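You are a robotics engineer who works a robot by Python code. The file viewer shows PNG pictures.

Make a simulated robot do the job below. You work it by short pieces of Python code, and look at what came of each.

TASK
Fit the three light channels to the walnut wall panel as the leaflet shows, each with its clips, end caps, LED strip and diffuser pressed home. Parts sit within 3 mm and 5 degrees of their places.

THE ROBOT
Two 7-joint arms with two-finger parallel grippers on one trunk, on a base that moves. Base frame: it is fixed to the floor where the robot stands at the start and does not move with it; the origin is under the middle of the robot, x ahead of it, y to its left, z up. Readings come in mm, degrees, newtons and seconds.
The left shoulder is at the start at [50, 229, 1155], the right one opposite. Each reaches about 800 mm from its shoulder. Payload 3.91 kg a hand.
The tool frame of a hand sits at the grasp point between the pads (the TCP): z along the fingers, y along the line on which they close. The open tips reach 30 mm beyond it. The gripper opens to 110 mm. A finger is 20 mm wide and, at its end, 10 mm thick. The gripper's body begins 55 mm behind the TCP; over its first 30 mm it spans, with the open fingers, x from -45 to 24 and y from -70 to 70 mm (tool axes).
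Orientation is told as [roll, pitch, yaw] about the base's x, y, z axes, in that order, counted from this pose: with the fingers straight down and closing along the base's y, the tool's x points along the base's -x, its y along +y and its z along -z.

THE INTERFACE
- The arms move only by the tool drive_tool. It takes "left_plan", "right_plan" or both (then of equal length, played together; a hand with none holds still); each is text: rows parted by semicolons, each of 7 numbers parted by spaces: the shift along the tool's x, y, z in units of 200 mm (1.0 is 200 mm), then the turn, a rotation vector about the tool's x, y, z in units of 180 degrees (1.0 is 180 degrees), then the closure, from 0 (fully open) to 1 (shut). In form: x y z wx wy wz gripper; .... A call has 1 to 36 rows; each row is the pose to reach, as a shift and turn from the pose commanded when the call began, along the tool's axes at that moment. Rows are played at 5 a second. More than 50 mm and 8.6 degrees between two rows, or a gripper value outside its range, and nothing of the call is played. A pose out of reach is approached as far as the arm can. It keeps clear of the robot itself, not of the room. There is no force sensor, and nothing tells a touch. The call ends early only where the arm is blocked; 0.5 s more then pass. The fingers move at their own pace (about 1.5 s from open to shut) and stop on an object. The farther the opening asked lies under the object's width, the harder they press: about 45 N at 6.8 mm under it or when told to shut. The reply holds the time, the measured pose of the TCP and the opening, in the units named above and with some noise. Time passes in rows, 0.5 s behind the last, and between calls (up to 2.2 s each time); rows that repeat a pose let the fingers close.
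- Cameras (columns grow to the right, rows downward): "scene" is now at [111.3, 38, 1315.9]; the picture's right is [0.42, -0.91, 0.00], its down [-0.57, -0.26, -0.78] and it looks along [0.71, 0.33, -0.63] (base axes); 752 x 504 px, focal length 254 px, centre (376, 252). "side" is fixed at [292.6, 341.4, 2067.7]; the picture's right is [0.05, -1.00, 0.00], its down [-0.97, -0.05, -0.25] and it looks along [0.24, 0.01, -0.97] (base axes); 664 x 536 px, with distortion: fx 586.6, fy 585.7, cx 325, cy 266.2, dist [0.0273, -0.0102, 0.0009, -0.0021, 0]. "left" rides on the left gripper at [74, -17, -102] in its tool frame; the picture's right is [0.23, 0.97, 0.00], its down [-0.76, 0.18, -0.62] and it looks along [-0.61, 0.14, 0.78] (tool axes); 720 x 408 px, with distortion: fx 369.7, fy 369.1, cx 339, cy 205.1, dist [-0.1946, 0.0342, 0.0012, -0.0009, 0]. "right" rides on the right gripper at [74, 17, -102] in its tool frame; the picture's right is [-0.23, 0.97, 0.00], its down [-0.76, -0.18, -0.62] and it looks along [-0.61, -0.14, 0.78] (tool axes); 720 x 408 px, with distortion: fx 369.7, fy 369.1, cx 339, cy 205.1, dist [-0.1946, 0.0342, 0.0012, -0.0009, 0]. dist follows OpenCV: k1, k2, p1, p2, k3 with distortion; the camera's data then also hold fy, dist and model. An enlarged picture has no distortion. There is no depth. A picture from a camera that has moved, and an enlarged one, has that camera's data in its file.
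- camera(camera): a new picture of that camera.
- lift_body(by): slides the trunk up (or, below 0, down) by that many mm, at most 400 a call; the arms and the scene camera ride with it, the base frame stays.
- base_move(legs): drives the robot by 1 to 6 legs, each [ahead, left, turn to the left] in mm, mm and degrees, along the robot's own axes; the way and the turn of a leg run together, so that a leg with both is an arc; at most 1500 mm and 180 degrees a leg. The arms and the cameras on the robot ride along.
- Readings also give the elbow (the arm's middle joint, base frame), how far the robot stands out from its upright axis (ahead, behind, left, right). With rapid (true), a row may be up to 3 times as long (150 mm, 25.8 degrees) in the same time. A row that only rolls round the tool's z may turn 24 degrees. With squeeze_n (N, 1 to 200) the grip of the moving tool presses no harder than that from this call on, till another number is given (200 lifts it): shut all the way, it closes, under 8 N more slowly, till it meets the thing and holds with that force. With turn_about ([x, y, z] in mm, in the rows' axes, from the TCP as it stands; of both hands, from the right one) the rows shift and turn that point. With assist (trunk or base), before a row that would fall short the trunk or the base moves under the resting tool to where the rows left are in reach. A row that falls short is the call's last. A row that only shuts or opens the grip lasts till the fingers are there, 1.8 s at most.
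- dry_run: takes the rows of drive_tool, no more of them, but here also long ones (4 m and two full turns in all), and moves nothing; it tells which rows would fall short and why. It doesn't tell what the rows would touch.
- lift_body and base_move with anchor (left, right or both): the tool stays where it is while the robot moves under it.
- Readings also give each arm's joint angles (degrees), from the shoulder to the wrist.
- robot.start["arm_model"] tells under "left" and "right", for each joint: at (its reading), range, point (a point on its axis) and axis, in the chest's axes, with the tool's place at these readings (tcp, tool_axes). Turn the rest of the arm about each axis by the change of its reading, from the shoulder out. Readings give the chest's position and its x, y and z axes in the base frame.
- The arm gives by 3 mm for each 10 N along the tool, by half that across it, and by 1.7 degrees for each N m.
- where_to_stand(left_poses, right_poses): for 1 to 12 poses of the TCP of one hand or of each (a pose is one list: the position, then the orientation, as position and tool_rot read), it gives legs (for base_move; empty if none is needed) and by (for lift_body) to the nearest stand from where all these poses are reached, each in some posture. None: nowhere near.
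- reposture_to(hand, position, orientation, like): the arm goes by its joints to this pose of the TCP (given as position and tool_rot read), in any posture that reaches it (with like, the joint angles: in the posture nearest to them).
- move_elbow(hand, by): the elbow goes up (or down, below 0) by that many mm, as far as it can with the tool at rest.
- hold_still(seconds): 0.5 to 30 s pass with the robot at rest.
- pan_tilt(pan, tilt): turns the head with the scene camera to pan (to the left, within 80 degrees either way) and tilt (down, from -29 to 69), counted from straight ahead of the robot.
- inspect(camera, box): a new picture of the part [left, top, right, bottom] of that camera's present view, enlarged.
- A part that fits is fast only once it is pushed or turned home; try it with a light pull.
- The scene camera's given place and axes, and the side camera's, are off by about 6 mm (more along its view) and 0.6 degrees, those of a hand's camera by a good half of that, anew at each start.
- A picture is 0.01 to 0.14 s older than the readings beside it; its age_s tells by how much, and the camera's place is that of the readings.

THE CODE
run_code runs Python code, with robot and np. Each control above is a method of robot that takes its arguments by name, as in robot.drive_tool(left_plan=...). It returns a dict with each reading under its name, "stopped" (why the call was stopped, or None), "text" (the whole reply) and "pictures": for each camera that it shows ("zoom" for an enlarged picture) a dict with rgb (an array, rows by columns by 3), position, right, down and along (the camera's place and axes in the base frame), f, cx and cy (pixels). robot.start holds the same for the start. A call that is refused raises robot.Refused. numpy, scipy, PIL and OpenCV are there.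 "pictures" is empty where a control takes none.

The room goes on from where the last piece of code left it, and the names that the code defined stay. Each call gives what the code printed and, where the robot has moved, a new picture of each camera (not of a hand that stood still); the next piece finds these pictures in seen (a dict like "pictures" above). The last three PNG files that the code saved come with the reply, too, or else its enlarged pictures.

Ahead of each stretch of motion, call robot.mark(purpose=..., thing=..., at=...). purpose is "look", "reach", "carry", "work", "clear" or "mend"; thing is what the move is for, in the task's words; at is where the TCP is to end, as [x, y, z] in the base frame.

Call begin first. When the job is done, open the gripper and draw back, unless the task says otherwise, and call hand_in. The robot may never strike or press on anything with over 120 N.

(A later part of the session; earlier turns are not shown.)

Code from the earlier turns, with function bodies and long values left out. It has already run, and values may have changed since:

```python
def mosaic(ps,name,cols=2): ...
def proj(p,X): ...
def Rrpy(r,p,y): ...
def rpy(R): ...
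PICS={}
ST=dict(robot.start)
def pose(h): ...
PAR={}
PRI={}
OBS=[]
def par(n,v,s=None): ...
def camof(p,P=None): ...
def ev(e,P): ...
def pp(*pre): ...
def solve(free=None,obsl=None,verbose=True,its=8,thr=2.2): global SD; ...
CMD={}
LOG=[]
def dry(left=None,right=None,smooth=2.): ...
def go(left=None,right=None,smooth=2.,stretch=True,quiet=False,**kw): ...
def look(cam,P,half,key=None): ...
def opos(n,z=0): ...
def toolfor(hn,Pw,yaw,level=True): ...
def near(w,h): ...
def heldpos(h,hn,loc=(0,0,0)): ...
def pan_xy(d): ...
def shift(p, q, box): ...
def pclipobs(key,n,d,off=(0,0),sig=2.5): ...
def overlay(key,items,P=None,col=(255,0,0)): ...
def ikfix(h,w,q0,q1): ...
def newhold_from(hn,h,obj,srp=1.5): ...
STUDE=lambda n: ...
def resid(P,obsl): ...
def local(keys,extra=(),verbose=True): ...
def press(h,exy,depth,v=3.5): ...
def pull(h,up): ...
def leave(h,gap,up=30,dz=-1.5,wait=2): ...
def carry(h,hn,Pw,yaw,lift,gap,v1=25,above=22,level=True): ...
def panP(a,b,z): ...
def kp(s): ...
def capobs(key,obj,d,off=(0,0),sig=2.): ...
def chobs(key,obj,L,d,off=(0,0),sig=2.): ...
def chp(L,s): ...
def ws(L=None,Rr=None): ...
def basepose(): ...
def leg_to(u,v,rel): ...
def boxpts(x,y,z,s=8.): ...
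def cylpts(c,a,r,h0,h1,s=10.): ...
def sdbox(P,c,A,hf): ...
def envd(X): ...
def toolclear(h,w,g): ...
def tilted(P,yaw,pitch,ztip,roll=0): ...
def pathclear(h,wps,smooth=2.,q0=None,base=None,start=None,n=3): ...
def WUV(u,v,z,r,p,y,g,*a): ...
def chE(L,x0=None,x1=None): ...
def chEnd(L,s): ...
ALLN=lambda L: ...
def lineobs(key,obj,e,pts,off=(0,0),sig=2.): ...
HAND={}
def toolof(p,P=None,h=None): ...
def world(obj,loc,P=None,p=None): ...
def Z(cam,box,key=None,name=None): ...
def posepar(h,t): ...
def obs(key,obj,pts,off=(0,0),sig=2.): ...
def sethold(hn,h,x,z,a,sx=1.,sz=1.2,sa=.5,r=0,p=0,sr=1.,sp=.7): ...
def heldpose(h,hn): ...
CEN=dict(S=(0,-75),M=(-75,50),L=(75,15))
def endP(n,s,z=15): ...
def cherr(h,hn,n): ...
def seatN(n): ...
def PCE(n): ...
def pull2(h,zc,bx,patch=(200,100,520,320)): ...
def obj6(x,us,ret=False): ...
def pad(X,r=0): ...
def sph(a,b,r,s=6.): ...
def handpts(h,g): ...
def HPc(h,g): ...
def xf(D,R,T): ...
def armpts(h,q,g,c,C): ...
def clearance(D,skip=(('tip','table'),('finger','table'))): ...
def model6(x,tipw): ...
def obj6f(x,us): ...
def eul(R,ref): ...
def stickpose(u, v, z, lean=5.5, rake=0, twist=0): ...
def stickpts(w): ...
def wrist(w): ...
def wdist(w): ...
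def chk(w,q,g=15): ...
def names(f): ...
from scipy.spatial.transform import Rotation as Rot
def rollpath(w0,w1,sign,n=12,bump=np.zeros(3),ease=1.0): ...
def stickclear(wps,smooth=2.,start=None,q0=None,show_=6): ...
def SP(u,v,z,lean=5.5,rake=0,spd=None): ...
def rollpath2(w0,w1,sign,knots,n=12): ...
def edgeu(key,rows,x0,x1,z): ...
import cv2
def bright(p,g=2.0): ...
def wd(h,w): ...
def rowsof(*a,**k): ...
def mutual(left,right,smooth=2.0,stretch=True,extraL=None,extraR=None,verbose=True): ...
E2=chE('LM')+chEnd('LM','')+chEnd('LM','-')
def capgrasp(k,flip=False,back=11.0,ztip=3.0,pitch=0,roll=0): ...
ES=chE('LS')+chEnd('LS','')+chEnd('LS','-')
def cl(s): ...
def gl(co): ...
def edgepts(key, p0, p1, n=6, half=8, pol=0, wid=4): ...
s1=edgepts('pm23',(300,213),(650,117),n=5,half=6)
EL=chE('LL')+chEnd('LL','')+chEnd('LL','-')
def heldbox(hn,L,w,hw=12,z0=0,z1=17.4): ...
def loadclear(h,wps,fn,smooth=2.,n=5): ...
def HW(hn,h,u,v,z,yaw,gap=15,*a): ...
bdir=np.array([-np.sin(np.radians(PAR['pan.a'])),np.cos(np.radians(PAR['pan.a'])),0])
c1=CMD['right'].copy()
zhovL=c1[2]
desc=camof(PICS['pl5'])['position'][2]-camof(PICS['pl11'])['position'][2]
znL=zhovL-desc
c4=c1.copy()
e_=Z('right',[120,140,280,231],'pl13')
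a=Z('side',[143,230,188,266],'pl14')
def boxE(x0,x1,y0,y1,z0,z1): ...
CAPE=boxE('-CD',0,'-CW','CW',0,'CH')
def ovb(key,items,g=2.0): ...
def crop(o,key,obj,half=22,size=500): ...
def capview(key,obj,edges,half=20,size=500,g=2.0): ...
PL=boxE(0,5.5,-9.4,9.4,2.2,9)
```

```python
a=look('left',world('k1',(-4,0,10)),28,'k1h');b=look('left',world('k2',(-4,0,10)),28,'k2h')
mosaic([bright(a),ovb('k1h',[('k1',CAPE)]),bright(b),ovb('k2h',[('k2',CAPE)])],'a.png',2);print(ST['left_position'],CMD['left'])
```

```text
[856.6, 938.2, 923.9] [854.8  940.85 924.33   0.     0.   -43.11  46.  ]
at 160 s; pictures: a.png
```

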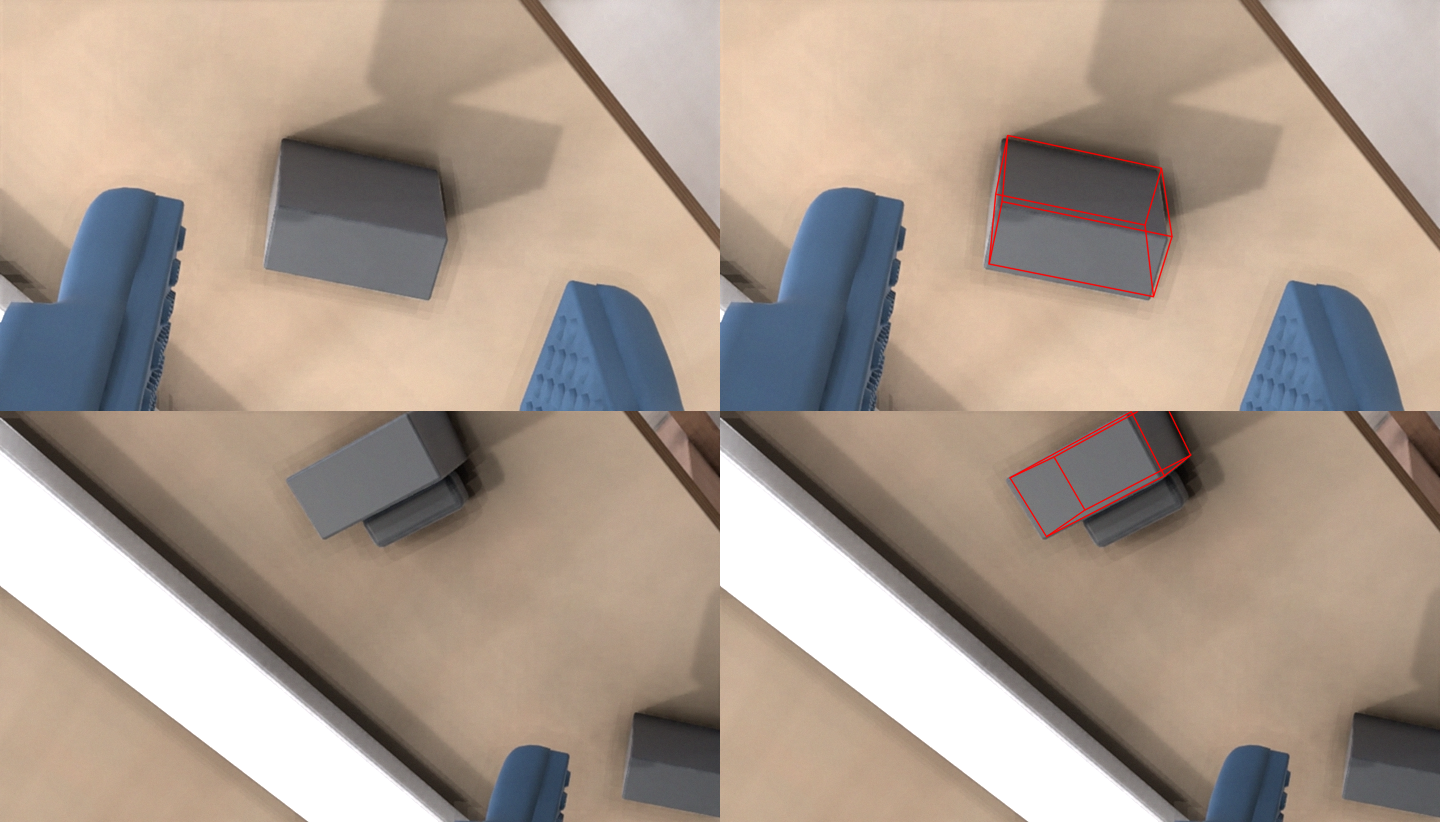

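```python
cr=CMD['right'].copy();cr[2]-=2.2
W=[(*cr[:6],46),('wait',2),(cr[0],cr[1],cr[2]+45,*cr[3:6],46,20),WUV(150,170,1000,0,8,-95,46),WUV(105,70,990,0,0,-110,46)]
pathclear('right',W)
robot.mark(purpose='clear',thing='long channel',at=[float(x) for x in W[-1][:3]])
r=go(right=W)
a=look('left',world('k1',(-4,0,10)),22,'k1h2')
mosaic([bright(a),ovb('k1h2',[('k1',CAPE)])],'a.png',2);print(ST['left_position'],CMD['left'])
```

```text
rows 15 ikerr 0.0 q [  99.   26. -101.   85.  -81.   84.  -44.] [((100.7, 1), ('body', 'table')), ((132.0, 2), ('tip', 'board')), ((132.4, 2), ('finger', 'board'))]
t163.8 right cmd [ 588.87  196.8   990.      0.      0.   -110.  ] gap 46.0 | meas-cmd [-1.07 -0.5  -1.3 ] [-0.3  0.   0.1] cam-cmd [-2.33 -0.04 -2.25] [-0.12  0.14 -0.23] q [97, 27, -98, 85, -83, 86, -44]
[856.5, 938.1, 923.6] [854.8  940.85 924.33   0.     0.   -43.11  46.  ]
at 164 s; pictures: scene, right, side, a.png
```

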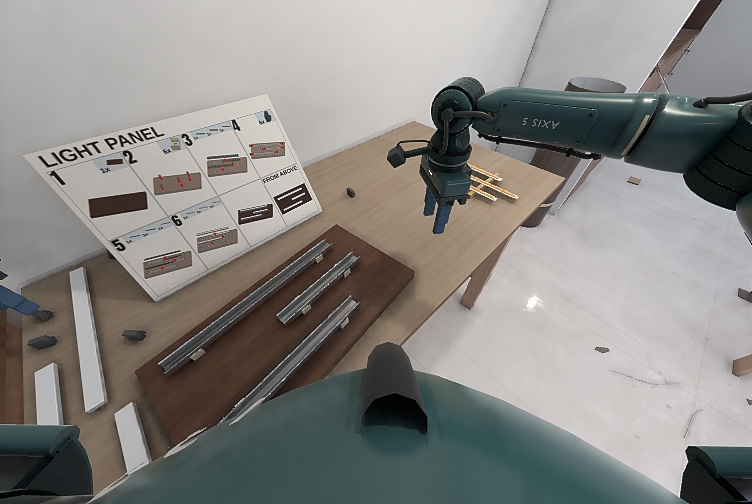

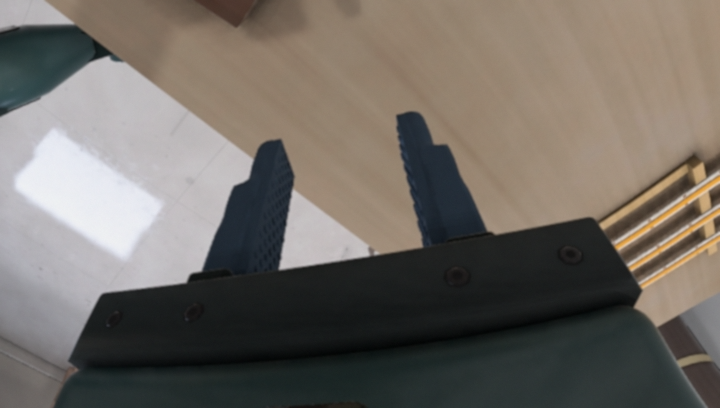

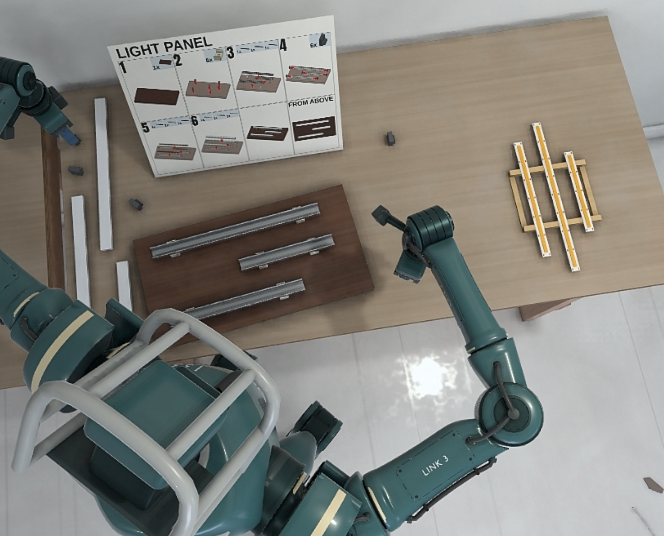

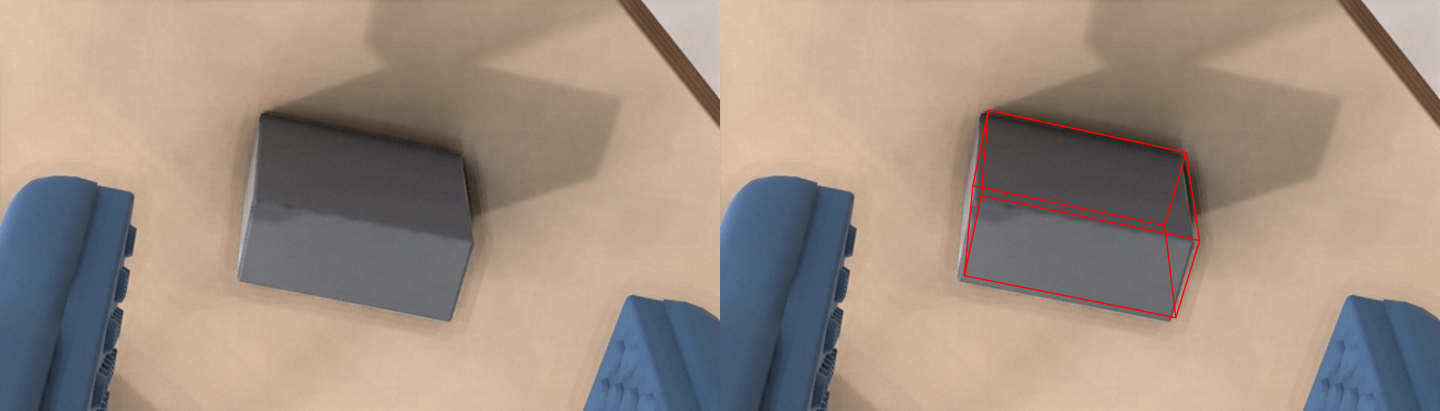

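```python
capobs('k1h2','k1',{'b-b':(261,112),'b+b':(462,154),'b+t':(473,243),'f-t':(237,281),'f+t':(451,322)})
def lookpt(cam,P,half,key): return look(cam,P,half,key)
ps=[]
for cam in('scene','side'):
    for n,s in(('S',-1),('S',1),('M',1)):
        k=f'{cam}E{n}{s}';look(cam,world('f'+n,(s*(PAR['L'+n]-18),0,10)),42,k);ps.append(bright(PICS[k],1.3))
mosaic(ps[:2]+ps[3:5]+[ps[2],ps[5]],'a.png',2)
```

```text
at 164 s; pictures: a.png
```

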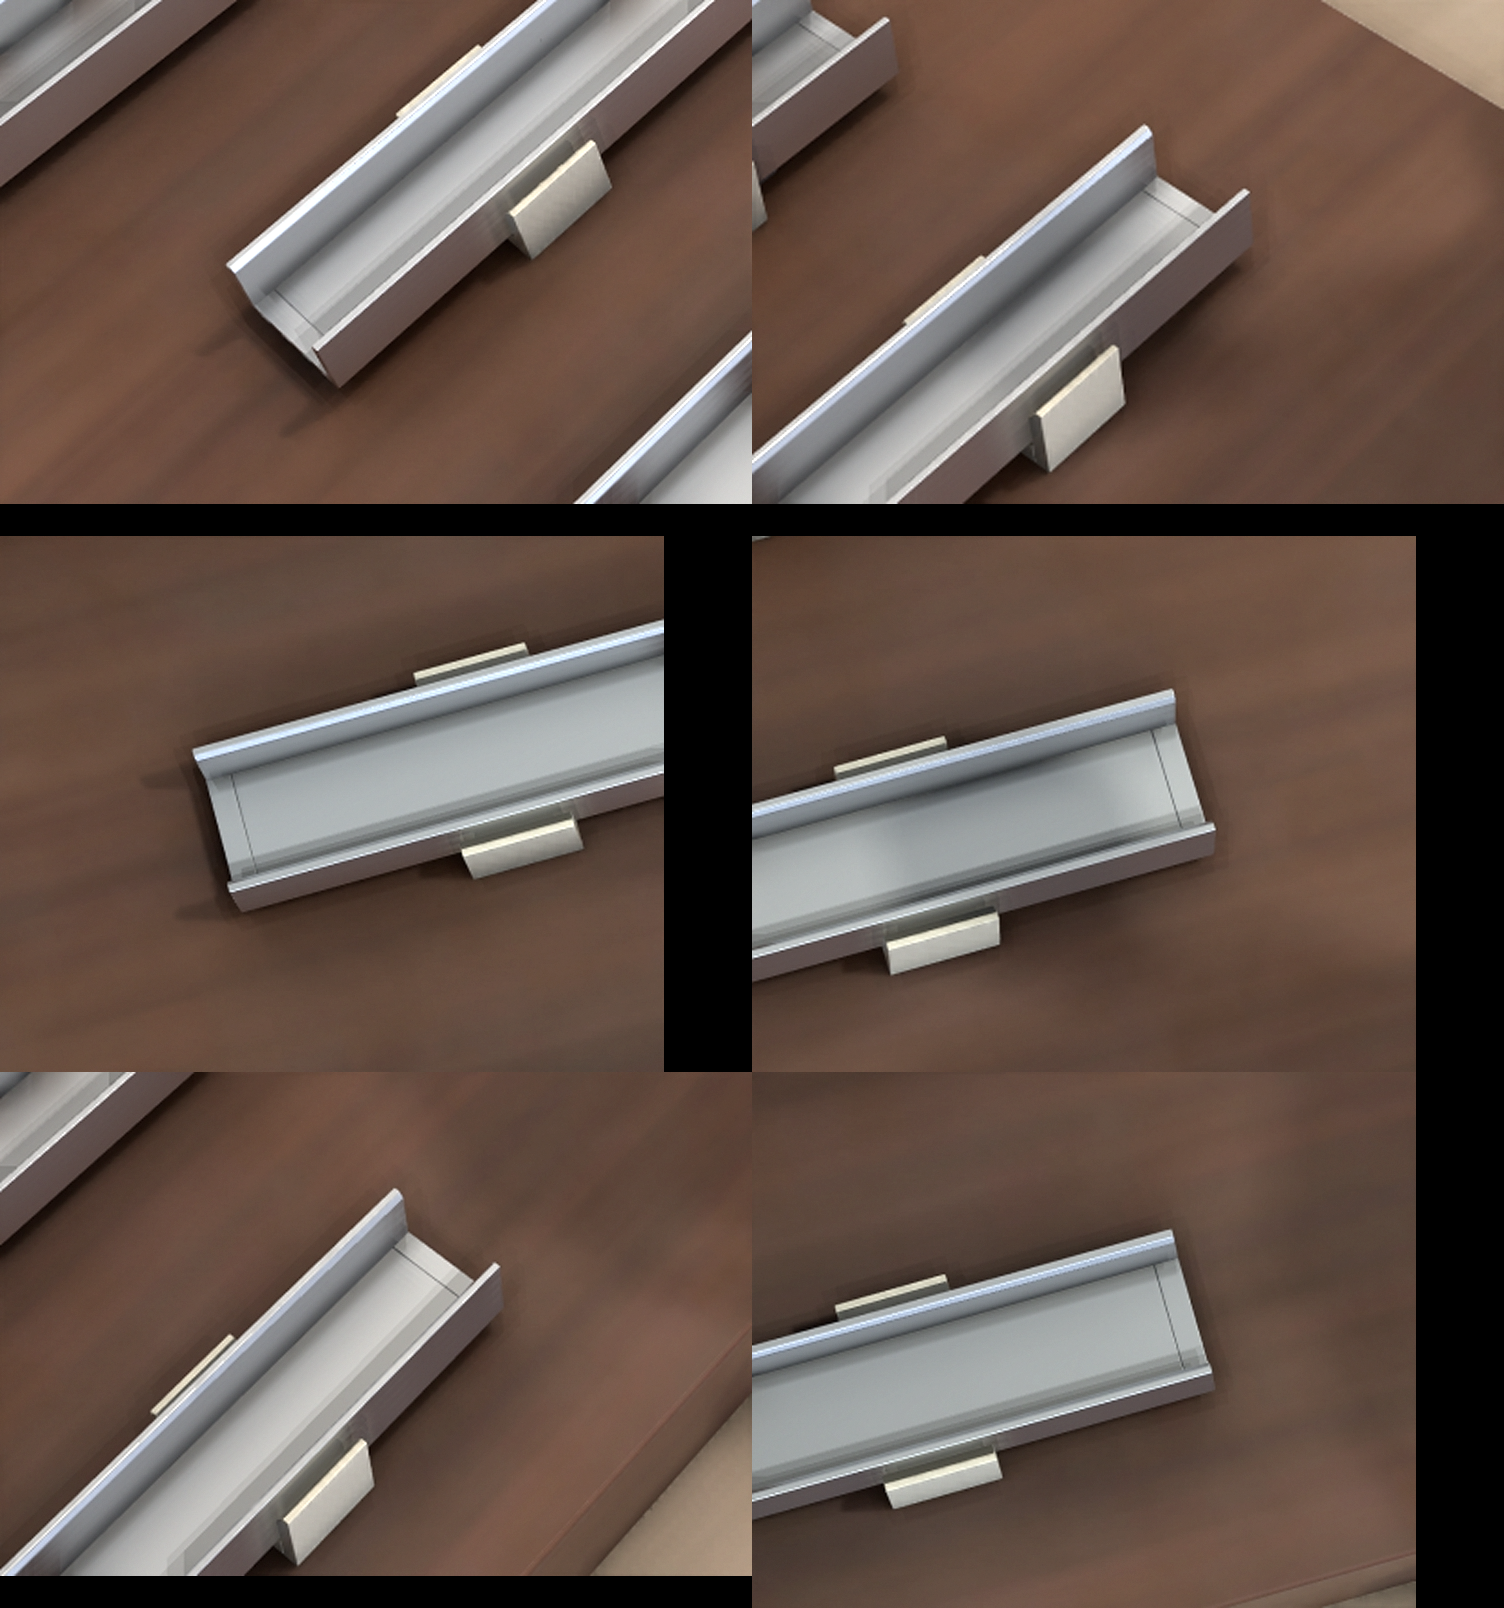

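```python
S_=2.0
chobs('sceneES-1','fS','LS',{'-+t':(228,264),'--t':(320,352),'--b':(339,387)},sig=S_)
pclipobs('sceneES-1','S1',{'t-+':(515,214),'t--':(595,143),'b-+':(532,259),'b--':(611,187),'t++':(397,113),'t+-':(477,45)},sig=S_)
chobs('sceneES1','fS','LS',{'++t':(1144,125),'+-t':(1249,193),'+-b':(1252,245)},(752,0),S_)
chobs('sceneES1','fL','LL',{'+-t':(889,20),'+-b':(897,73)},(752,0),S_)
pclipobs('sceneES1','S2',{'t-+':(1041,417),'t--':(1118,349),'b-+':(1049,471),'b--':(1125,402),'t++':(904,320),'t+-':(980,256)},(752,0),S_)
chobs('sideES-1','fS','LS',{'-+t':(193,749),'--t':(230,891),'--b':(242,911)},(0,536),S_)
pclipobs('sideES-1','S1',{'t++':(414,674),'t+-':(524,643),'t-+':(464,855),'t--':(573,824),'b-+':(474,878),'b--':(583,848)},(0,536),S_)
chobs('sideES1','fS','LS',{'++t':(1172,689),'+-t':(1215,831),'+-b':(1215,854)},(752,536),S_)
pclipobs('sideES1','S2',{'t++':(834,767),'t+-':(944,737),'t-+':(888,949),'t--':(998,919),'b-+':(891,974),'b--':(999,944)},(752,536),S_)
chobs('sceneEM1','fM','LM',{'++t':(395,1188),'+-t':(499,1266),'+-b':(504,1310)},(0,1072),S_)
pclipobs('sceneEM1','M2',{'t-+':(286,1523),'t--':(366,1442),'b-+':(297,1565),'b--':(374,1484),'t++':(151,1412),'t+-':(231,1335)},(0,1072),S_)
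chobs('sideEM1','fM','LM',{'++t':(1171,1230),'+-t':(1212,1372),'+-b':(1214,1389)},(752,1072),S_)
pclipobs('sideEM1','M2',{'t++':(835,1306),'t+-':(945,1275),'t-+':(887,1489),'t--':(997,1459),'b-+':(893,1508),'b--':(1002,1477)},(752,1072),S_)
chobs('pm23','fM','LM',{'--t':(852,992),'--b':(885,1008)},(752,536),sig=3.5)
lineobs('pm23','fM',chE('LM')[0],[tuple(p) for p in s1],sig=3)
chobs('pl7','fL','LL',{'-+t':(156,310),'--t':(222,416),'--b':(281,446)},sig=2.5)
chobs('pl8','fL','LL',{'++t':(1206,113),'+-t':(1311,183),'+-b':(1321,244)},(752,0),sig=2.5)
chobs('pl9','fL','LL',{'-+t':(98,799),'--t':(133,958),'--b':(163,983)},(0,536),sig=2.5)
chobs('pl10','fL','LL',{'++t':(1189,748),'+-t':(1236,910),'+-b':(1238,943)},(752,536),sig=2.5)
solve()
for n in 'SML':
    pp('f'+n);print(pan_xy(world('f'+n,(0,0,0))-panP(*CEN[n],0)))
pp('N');pp('L');pp('k1')
T,R=pose('left');print(T,CMD['left'][:3],R.T@(opos('k1',0)-T),rpy(R))
```

```text
rms 0.50 it 4
  big r3 hF ('-sa', 'sb', 'tb') [-5.05  1.46]
  big r4d cD ('-A', 'B', 'H') [-2.64 -4.7 ]
  big sc_nLa nL ('-LL', '-NW', 'NB') [6.72 1.82]
  big side30a pan ('S1a-A', 'S1b+B', 'PT+H') [1.57 4.7 ]
  big side30a pan ('S1a-A', 'S1b-B', 'PT+H') [-0.46  4.94]
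fS.x=616.89(0.25); fS.y=442.76(0.25); fS.a=-70.83(0.07); fS.z=24.96(0.36)
[-0.06 -0.07  0.78]
fM.x=505.04(0.28); fM.y=536.41(0.28); fM.a=-70.89(0.06); fM.z=24.82(0.62)
[0.02 0.11 0.64]
fL.x=658.17(0.28); fL.y=552.56(0.26); fL.a=-70.83(0.06); fL.z=25.20(0.42)
[-0.03  0.1   1.01]
NW=11.95(0.03); NH=17.38(0.18); NB=3.80(0.19)
L1a=74.96(0.11); L1b=150.14(0.10); L2a=74.95(0.11); L2b=-120.23(0.10); LS=100.02(0.08); LM=139.97(0.12); LL=180.03(0.11)
k1.x=862.72(0.36); k1.y=933.29(0.35); k1.a=-42.97(0.30)
[856.5 938.1 923.6] [854.8  940.85 924.33] [-7.32  0.88 74.1 ] [ -0.1  -0.4 -43.2]
at 164 s; pictures: none, as the robot has not moved
```

```python
print(LOG[-1]);print([k for k in PAR if '@164' in k or '@163' in k]);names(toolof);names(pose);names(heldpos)
```

```text
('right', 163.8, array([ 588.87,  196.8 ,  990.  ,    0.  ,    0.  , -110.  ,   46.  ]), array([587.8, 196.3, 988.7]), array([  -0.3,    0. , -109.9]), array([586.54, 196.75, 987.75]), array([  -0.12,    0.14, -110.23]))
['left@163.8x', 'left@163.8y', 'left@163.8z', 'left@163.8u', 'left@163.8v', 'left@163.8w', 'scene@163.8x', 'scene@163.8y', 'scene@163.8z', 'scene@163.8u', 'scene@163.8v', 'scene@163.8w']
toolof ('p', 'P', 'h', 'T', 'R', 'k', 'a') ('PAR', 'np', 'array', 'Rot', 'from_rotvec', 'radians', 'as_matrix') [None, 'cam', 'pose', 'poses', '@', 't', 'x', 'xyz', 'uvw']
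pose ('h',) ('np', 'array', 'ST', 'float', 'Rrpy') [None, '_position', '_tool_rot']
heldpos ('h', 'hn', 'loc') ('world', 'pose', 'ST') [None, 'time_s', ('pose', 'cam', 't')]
at 164 s; pictures: none, as the robot has not moved
```

```python
def drfit(h,t0,skip=(),verbose=True):
    L=[l for l in LOG if l[0]==h and l[1]>t0 and not any(abs(l[1]-s)<0.15 for s in skip)]
    rv=np.array([Rot.from_matrix(Rrpy(*l[4])@Rrpy(*l[2][3:6]).T).as_rotvec() for l in L]);rv2=np.array([Rot.from_matrix(Rrpy(*l[6])@Rrpy(*l[2][3:6]).T).as_rotvec() for l in L])
    dp=np.array([l[3]-l[2][:3] for l in L]);dp2=np.array([l[5]-l[2][:3] for l in L])
    if verbose:
        for l,a,b,c_,d in zip(L,np.degrees(rv),np.degrees(rv2),dp,dp2): print(l[1],np.round(l[2][:3]),a,b,c_,d)
        print('mean',np.degrees(rv.mean(0)),np.degrees(rv2.mean(0)),dp.mean(0),dp2.mean(0),'sd',np.degrees(rv.std(0)),dp.std(0),dp2.std(0))
    return rv.mean(0),rv2.mean(0),dp.mean(0),dp2.mean(0)
fl=drfit('left',105.5);fr=drfit('right',105.5,skip=(143.1,144.1,144.5,158.5,159.6))
print([round(PAR['left@163.8'+k],2) for k in 'xyzuvw'],{k:PRI[k] for k in PRI if k.startswith('left@163.8')})
print(toolof(PICS['k1h2']))
```

```text
112.7 [ 933.  845. 1159.] [-0.21 -0.16 -0.4 ] [-0.27  0.   -0.27] [2.03 0.4  0.51] [ 2.9  -0.03 -0.7 ]
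115.1 [ 993.  686. 1155.] [-0.14  0.21 -0.01] [-0.37  0.33 -0.  ] [ 1.36 -0.29  0.08] [ 3.68 -1.73 -0.42]
117.0 [1010.  606. 1128.] [-0.41  0.03 -0.48] [-0.51  0.15 -0.2 ] [-0.21 -1.59  0.78] [ 1.46 -0.51  0.81]
120.9 [ 963.  812. 1128.] [-0.5  -0.06 -0.41] [-0.53  0.05 -0.25] [ 0.31 -0.92 -0.12] [ 1.29 -1.59 -1.99]
123.8 [ 797.  895. 1179.] [-0.28 -0.26 -0.21] [-0.37 -0.15 -0.08] [ 0.44 -0.71 -0.92] [ 1.11  1.15 -1.14]
131.0 [626. 635. 995.] [-0.13  0.09  0.05] [-0.    0.29  0.13] [ 0.34 -0.26 -0.43] [ 1.61  1.28 -1.25]
140.6 [855. 941. 924.] [-0.42 -0.15 -0.09] [-0.29 -0.22  0.15] [ 2.6  -0.05 -1.63] [ 4.04 -1.25 -1.58]
mean [-0.3  -0.05 -0.22] [-0.33  0.06 -0.07] [ 0.98 -0.49 -0.24] [ 2.3  -0.38 -0.9 ] sd [0.14 0.15 0.2 ] [0.96 0.6  0.77] [1.13 1.15 0.85]
133.7 [ 579.  507. 1035.] [-0.12  0.26 -0.3 ] [ 0.01  0.19 -0.31] [ 1.98 -2.03 -2.3 ] [-0.08 -1.01 -3.38]
136.0 [ 578.  508. 1002.] [-0.19  0.07 -0.3 ] [-0.15 -0.14 -0.52] [1.83 0.93 0.86] [-0.89  0.31 -2.18]
140.6 [505. 535. 928.] [-0.03 -0.22 -0.15] [-0.12 -0.15 -0.29] [ 0.31  0.5  -0.08] [-0.49  0.65 -3.4 ]
149.4 [769. 242. 916.] [ 0.14  0.23 -0.12] [ 0.16  0.12 -0.3 ] [ 0.51 -1.05 -0.33] [-1.5  -0.85 -2.66]
151.8 [769. 243. 884.] [-0.11  0.08 -0.14] [ 0.02  0.13 -0.35] [ 0.51 -0.05 -0.23] [-2.4  -0.52 -1.39]
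156.2 [662. 543. 927.] [-0.11  0.04 -0.29] [-0.06 -0.   -0.39] [ 0.03 -0.17 -1.43] [-1.73 -0.08 -2.34]
163.8 [589. 197. 990.] [0.1  0.28 0.1 ] [ 0.18  0.07 -0.23] [-1.07 -0.5  -1.3 ] [-2.33 -0.04 -2.25]
mean [-0.05  0.11 -0.17] [ 0.    0.03 -0.34] [ 0.59 -0.34 -0.69] [-1.34 -0.22 -2.51] sd [0.11 0.16 0.13] [0.97 0.91 0.97] [0.83 0.56 0.66]
[np.float64(0.32), np.float64(0.5), np.float64(-0.8), np.float64(-0.0), np.float64(-0.02), np.float64(-0.01)] {'left@163.8x': (0.0, 1.0), 'left@163.8y': (0.0, 1.0), 'left@163.8z': (0.0, 1.0), 'left@163.8u': (0.0, 0.12), 'left@163.8v': (0.0, 0.12), 'left@163.8w': (0.0, 0.12)}
(array([856.82, 938.6 , 922.8 ]), array([[-0.73,  0.68,  0.  ],
       [ 0.68,  0.73, -0.01],
       [-0.01, -0.  , -1.  ]]))
at 164 s; pictures: none, as the robot has not moved
```

```python
def fixrot(h,rv): CMD[h][3:6]=eul(Rot.from_rotvec(np.radians(rv)).as_matrix()@Rrpy(*CMD[h][3:6]),CMD[h][3:6])
fixrot('left',[-0.3,-0.02,-0.17]);CMD['left'][:3]=[856.7,938.8,923.1]
fixrot('right',[-0.03,0.08,-0.22]);CMD['right'][:3]+=[0.4,-0.3,-0.8]
T0={'left':164.0,'right':164.0}
g=capgrasp('k1',back=11.5,ztip=3.5);print(g-CMD['left'][:6])
robot.mark(purpose='reach',thing='end cap 1',at=[float(x) for x in g[:3]])
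r=go(left=[(*(g[:3]+[0,0,24]),*g[3:6],42,14),(*g,40,12),('wait',1),(*g,15),('wait',1)],smooth=0.7)
HAND['c1']='left';newhold_from('c1','left','k1');pp('c1')
a=Z('left',[285,75,425,155],'c1a');mosaic([bright(a),ovb('c1a',[('c1',CAPE)])],'a.png',2)
```

```text
[ -2.39   2.32 -40.05   0.21   0.22   0.31]
t166.1 left cmd [854.31 941.12 883.05   0.     0.   -42.97] gap 22.8 | meas-cmd [0.89 0.38 1.45] [ 0.3  -0.1  -0.13] cam-cmd [0.86 0.08 0.34] [ 0.38  0.09 -0.  ] q [100, 88, -118, 68, 97, -73, -33]
c1.x=11.05(0.00); c1.y=0.00(0.00); c1.z=-34.96(0.00); c1.a=0.00(0.00); c1.r=-0.30(0.00); c1.p=0.10(0.00)
at 166 s; pictures: scene, left, side, a.png
```

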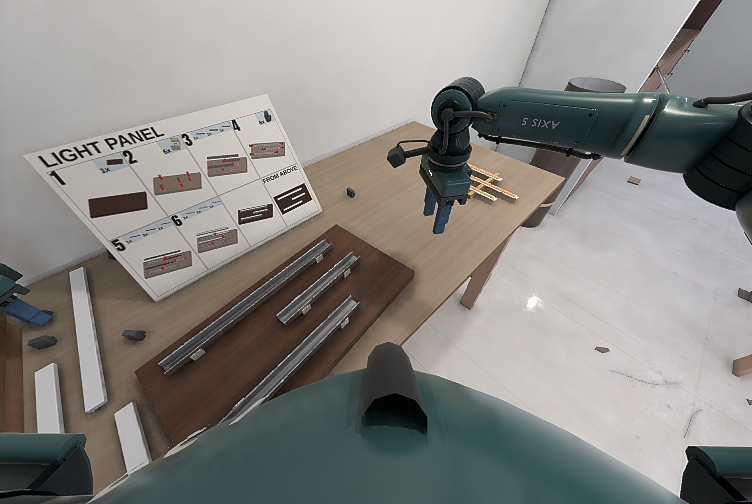

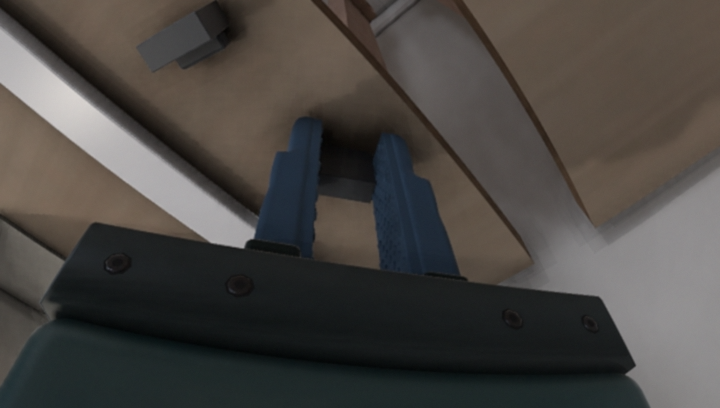

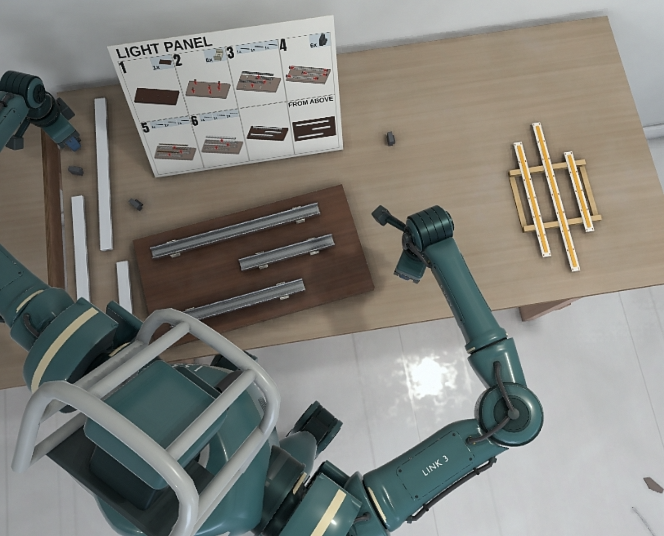

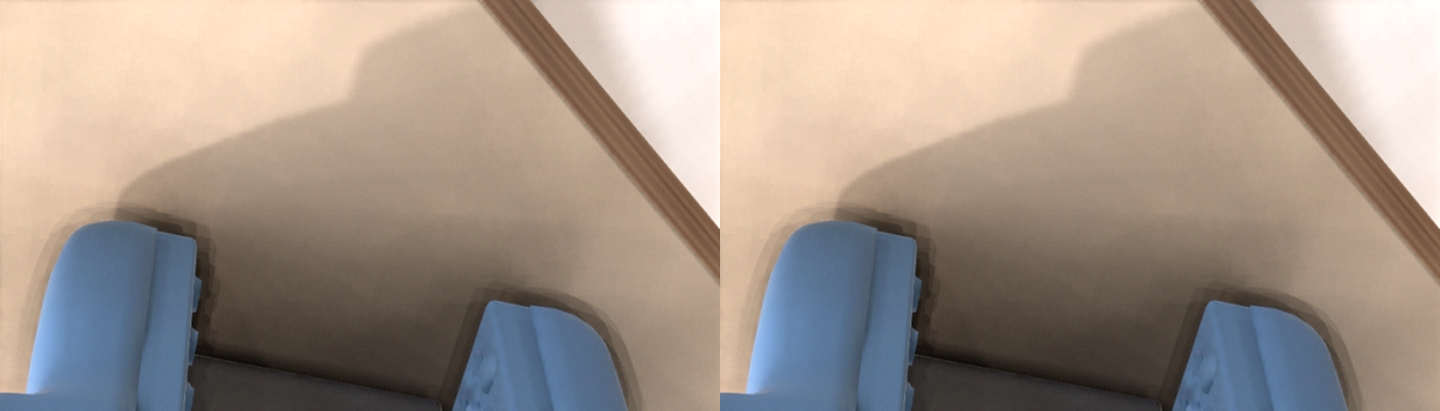

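```python
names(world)
for k in [k for k in PAR if k.startswith('c1.')]: PAR.pop(k);PRI.pop(k,None)
HAND.pop('c1');HAND['h1']='left';newhold_from('h1','left','k1');par('h1.z',-33.8,1.0);par('h1.x',11.5,1.0);par('h1.r',0,0.6);par('h1.p',0,0.6);par('h1.a',0,0.7)
a=Z('left',[285,130,415,210],'c1b');b=look('left',world('k2',(-4,0,10)),24,'c1c');mosaic([bright(a),ovb('c1b',[('h1',CAPE)]),bright(b),ovb('c1c',[('k2',CAPE)])],'a.png',2)
```

```text
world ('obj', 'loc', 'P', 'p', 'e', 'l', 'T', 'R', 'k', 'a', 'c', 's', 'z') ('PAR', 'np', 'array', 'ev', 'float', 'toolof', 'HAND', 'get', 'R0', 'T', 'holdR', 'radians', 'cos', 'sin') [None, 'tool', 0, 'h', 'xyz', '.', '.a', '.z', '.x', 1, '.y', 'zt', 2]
at 166 s; pictures: a.png
```

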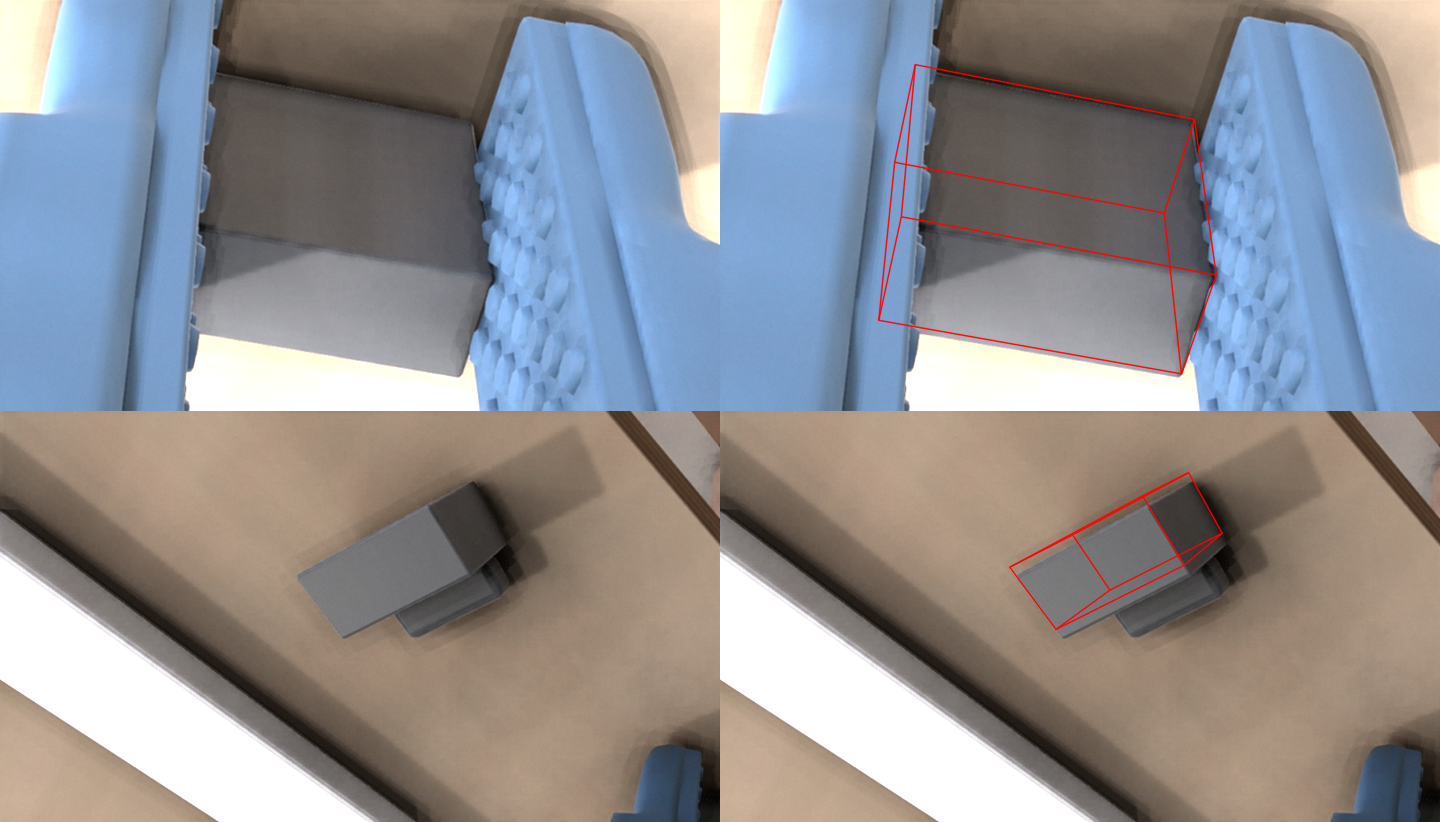

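```python
capobs('c1b','h1',{'b+b':(472,122),'b+t':(494,279),'f+t':(461,376)},sig=2.5)
lineobs('c1b','h1',(kp('b-b'),kp('b+b')),[(230,75),(350,98)]);lineobs('c1b','h1',(kp('f-t'),kp('f+t')),[tuple(p) for p in edgepts('c1b',(215,336),(440,373),n=3,half=5)])
capobs('c1c','k2',{'b-t':(297,577),'f-t':(343,638),'b+t':(429,505),'f+t':(471,576),'b+b':(474,481),'f+b':(508,542)},(0,411))
solve(verbose=False);pp('h1');print(heldpos('left','h1')[2]-PAR['zt'],toolof(PICS['c1b'])[0]-CMD['left'][:3])
def capseat(n,s):
    # s=-1 left end, +1 right end: place of the cap's origin, and the plug's direction (deg)
    return world('f'+n,(s*PAR['L'+n],0,PAR['NB'])),PAR['f'+n+'.a']+(0 if s<0 else 180)
def dirv(a): return np.array([np.cos(np.radians(a)),np.sin(np.radians(a)),0.])
def cappose(h,hn,n,s,out,up):
    Pw,ya=capseat(n,s);return np.array(near(toolfor(hn,Pw-out*dirv(ya)+[0,0,up],ya,True),h)[:6])
def caperr(h,hn,n,s):
    Pw,ya=capseat(n,s);o,yaw,pit,rol=heldpose(h,hn);e=o-Pw;d=dirv(ya);dy=(yaw-ya+180)%360-180
    print('gap %.2f lateral %.2f up %.2f yaw %.2f nose-up %.2f roll %.2f'%(-e@d,e@dirv(ya+90),e[2],dy,pit,rol));return e,d,dy
w=cappose('left','h1','S',-1,11,1.0);c0=CMD['left'];print(w)
W=[(c0[0],c0[1],c0[2]+40,*c0[3:6],15,25),WUV(440,680,965,0,0,-50,15),(*(w[:3]+[0,12,45]),*w[3:6],15),(*w,15,12)]
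pathclear('left',W);dry(left=W)
```

```text
h1.x=11.64(0.45); h1.y=-0.14(0.26); h1.z=-33.56(0.71); h1.a=0.22(0.45); h1.r=-0.15(0.43); h1.p=0.15(0.45)
1.1726874870123538 [-0.33  0.35  1.22]
[576.69 558.76 912.85   0.15  -0.15 -71.05]
rows 18 ikerr 0.0 q [ 80.  58. -94. 136.  78. -85.  40.] [((71.6, 6), ('tip', 'board')), ((75.9, 5), ('body', 'board')), ((78.1, 6), ('finger', 'board'))]
18 rows: every row is in reach
at 166 s; pictures: scene, side
```

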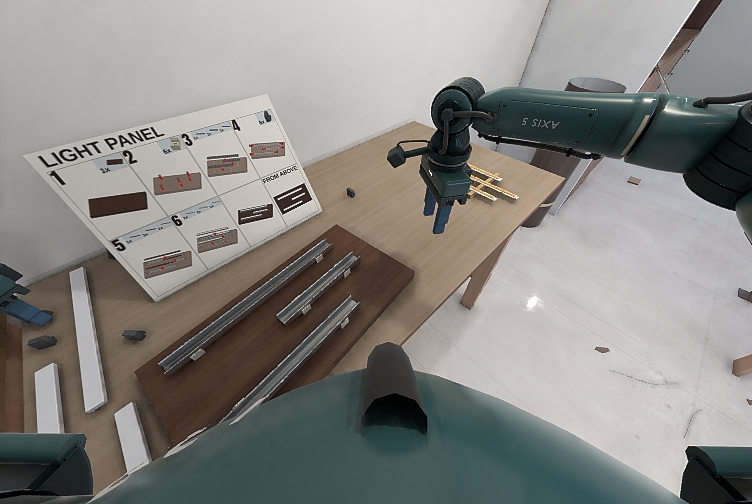

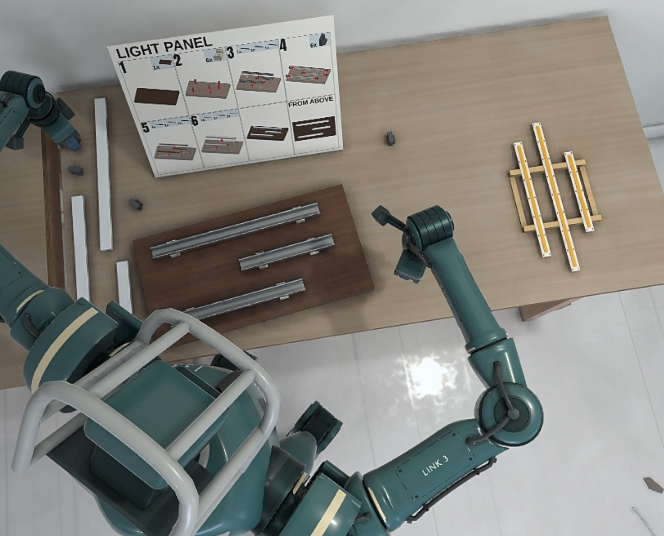

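```python
par('h1.z',-34.4,0.5);solve(verbose=False);pp('h1')
w=cappose('left','h1','S',-1,11,1.0)
W=[(c0[0],c0[1],c0[2]+40,*c0[3:6],15,25),WUV(440,680,965,0,0,-50,15),(*(w[:3]+[0,12,45]),*w[3:6],15),(*w,15,12)]
robot.mark(purpose='carry',thing='end cap 1',at=[float(x) for x in w[:3]])
r=go(left=W)
a=Z('left',[270,140,450,262],'c1d');b=look('scene',capseat('S',-1)[0]+[0,0,8],40,'c1e');c_=look('side',capseat('S',-1)[0]+[0,0,8],40,'c1f')
mosaic([bright(a,1.6),ovb('c1d',[('h1',CAPE+PL),('fS',ES)],1.6),ovb('c1e',[('h1',CAPE+PL),('fS',ES)],1.4),c_],'a.png',2);caperr('left','h1','S',-1)
```

```text
h1.x=11.96(0.34); h1.y=-0.00(0.24); h1.z=-34.19(0.45); h1.a=0.21(0.45); h1.r=-0.18(0.43); h1.p=0.31(0.43)
t170.0 left cmd [576.41 559.11 913.39   0.18  -0.31 -71.04] gap 22.8 | meas-cmd [-2.41  1.29 -2.09] [-0.08  0.01 -0.16] cam-cmd [-0.49  0.28 -0.84] [-0.07 -0.    0.04] q [101, 55, -116, 136, 81, -73, 42]
gap 13.02 lateral -1.93 up -1.09 yaw -0.16 nose-up -0.01 roll -0.08
at 170 s; pictures: scene, left, side, a.png
```

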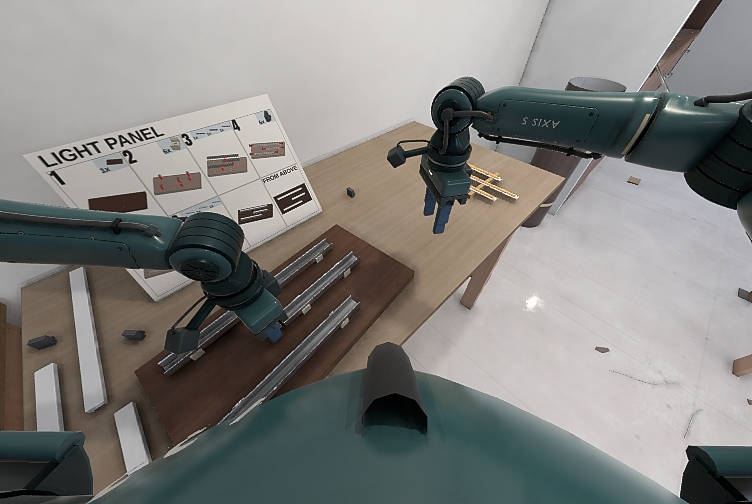

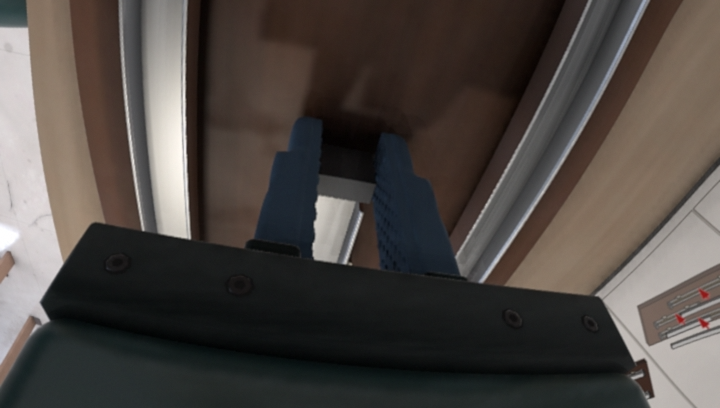

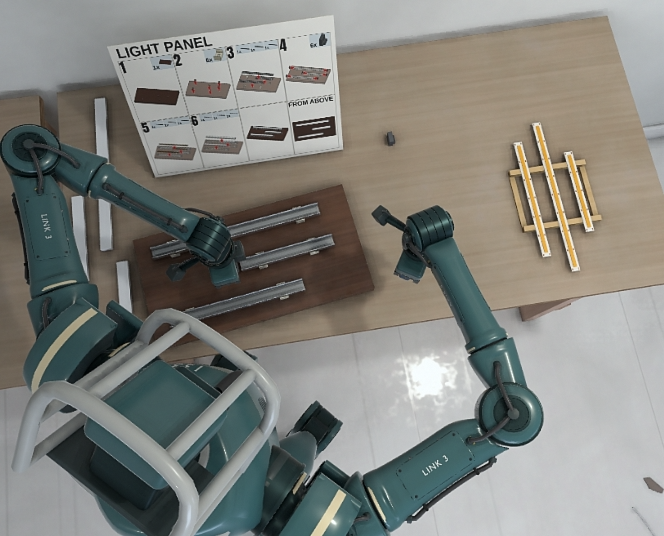

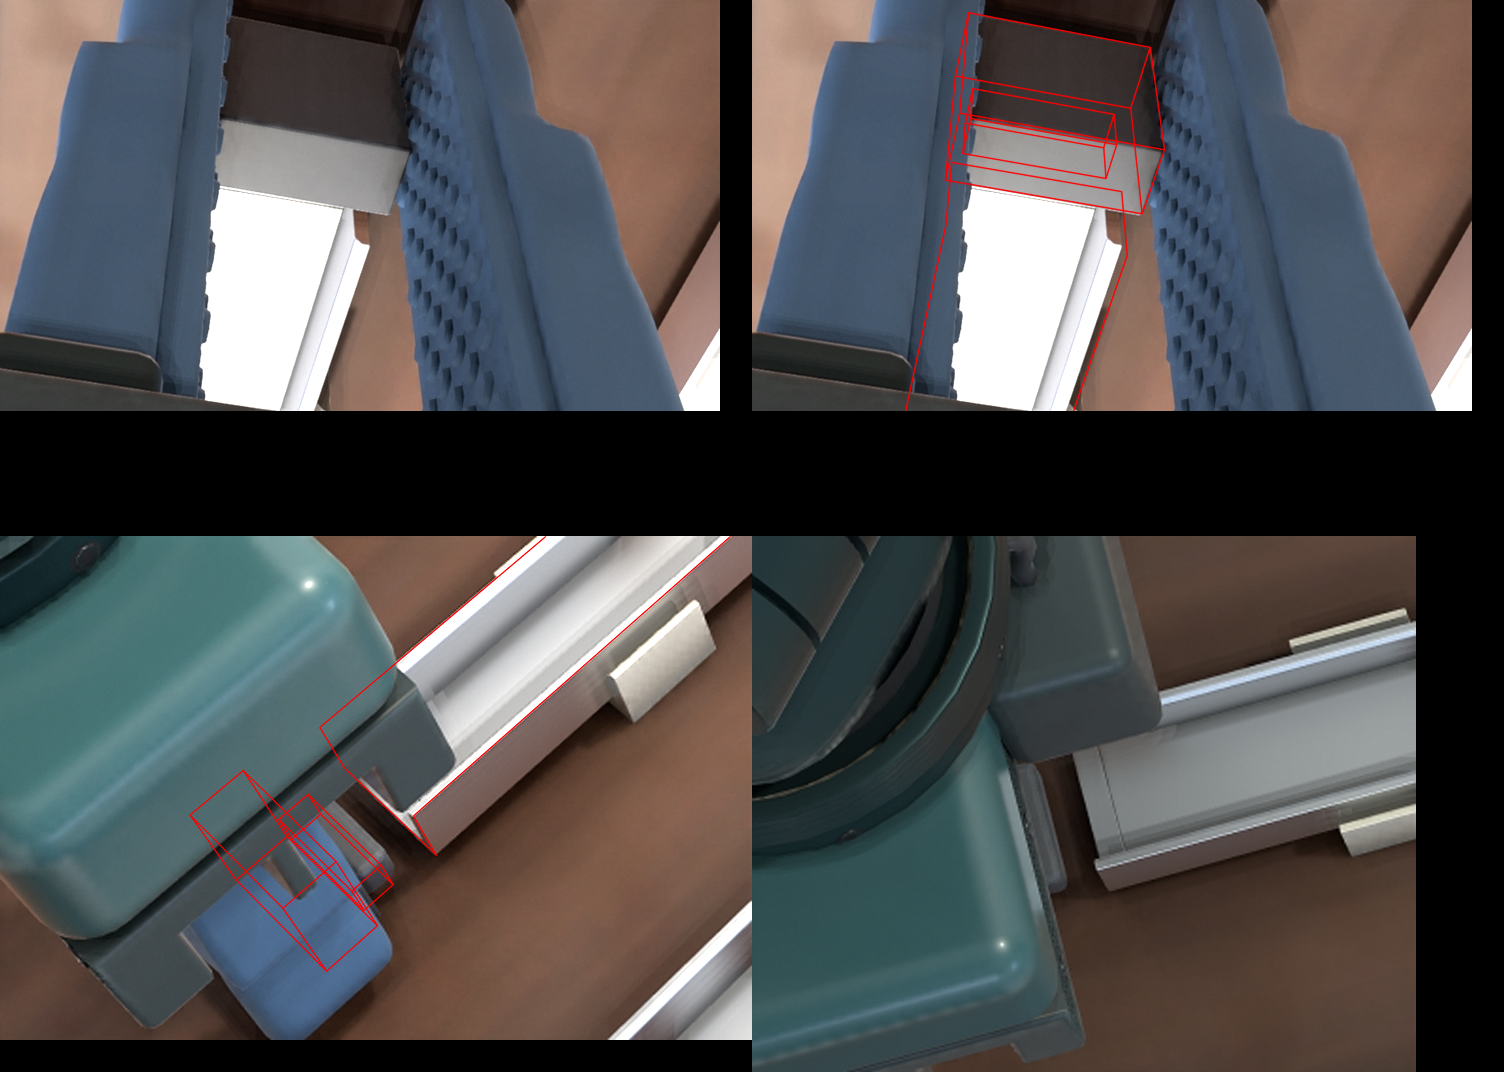

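```python
from scipy.ndimage import map_coordinates as mc
def chauto(key,obj,L,sides=(1,-1),xs=None,wmm=2.2,thr=0.45,sig=2.0,add=True,rng=None,minc=12,zl='NH',hw='NW'):
    # top outer edges of a channel: first rise in brightness coming from outside
    p=camof(PICS[key]);g=PICS[key]['rgb'].astype(float).mean(2);Hh,Ww=g.shape;out={}
    Lh=PAR[L] if isinstance(L,str) else L;hwv=ev(hw,PAR) if False else PAR[hw];zv=PAR[zl]
    for s in sides:
        pts=[]
        for x in (xs if xs is not None else np.arange(-Lh+4,Lh-3,6.)):
            W3=lambda xx,yy: proj(p,world(obj,(xx,yy,zv),None,PICS[key]))[0]
            X=world(obj,(x,s*hwv,zv),None,PICS[key])
            if (X-p['position'])@np.array(p['along'])<30: continue
            c0=W3(x,s*hwv);t=W3(x+1,s*hwv)-c0;t/=np.linalg.norm(t);inn=W3(x,s*(hwv-1))-c0;nn=np.array([-t[1],t[0]]);sc=abs(inn@nn);nn*=np.sign(inn@nn)
            if not(8<c0[0]<Ww-8 and 8<c0[1]<Hh-8): continue
            if rng is not None and not rng(*c0): continue
            hw_=max(4,wmm*sc);ks=np.arange(-hw_-1.5,hw_+1.51,0.5)
            prof=np.mean([mc(g,[c0[1]+ks*nn[1]+j*t[1],c0[0]+ks*nn[0]+j*t[0]],order=1,mode='nearest') for j in np.linspace(-4,4,5)],0)
            dd=prof[6:]-prof[:-6]
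            if dd.max()<minc: continue
            i=int(np.argmax(dd>thr*dd.max()))
            while i+1<len(dd) and dd[i+1]>dd[i]: i+=1
            pts.append((c0+nn*ks[i+3],ks[i+3]/sc))
        if len(pts)>=2:
            Q=np.array([q_[0] for q_ in pts]);dv=np.array([q_[1] for q_ in pts]);ii=np.arange(len(dv))
            ok=np.abs(dv-np.median(dv))<0.9
            if ok.sum()>=3:
                co=np.polyfit(ii[ok],dv[ok],1);ok=np.abs(dv-np.polyval(co,ii))<0.35
            Q=Q[ok];sel=np.unique(np.linspace(0,len(Q)-1,min(4,len(Q))).round().astype(int)) if len(Q) else []
            print(key,obj,s,'n',ok.sum(),'/',len(ok),'dev mm',np.round(dv[ok][sel],2) if len(Q) else '')
            if add and len(Q)>=2: lineobs(key,obj,((-Lh,s*hwv,zv),(Lh,s*hwv,zv)),[tuple(x) for x in Q[sel]],sig=sig)
            out[s]=Q
    return out
a=Z('left',[100,0,240,225],'c1g');b=Z('left',[450,0,680,280],'c1h')
print(a['rgb'].shape)
chauto('c1g','fM','LM',add=False,wmm=3);chauto('c1h','fL','LL',add=False,wmm=3)
mosaic([ovb('c1g',[('fM',E2)],1),ovb('c1h',[('fL',EL)],1)],'a.png',2)
```

```text
(411, 720, 3)
c1g fM 1 n 16 / 16 dev mm [0.87 0.82 1.03 1.  ]
c1g fM -1 n 16 / 16 dev mm [-0.78 -0.79 -0.82 -0.94]
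c1h fL 1 n 25 / 25 dev mm [2.21 2.22 2.23 2.37]
c1h fL -1 n 21 / 22 dev mm [-2.01 -2.11 -2.16 -2.26]
at 170 s; pictures: a.png
```

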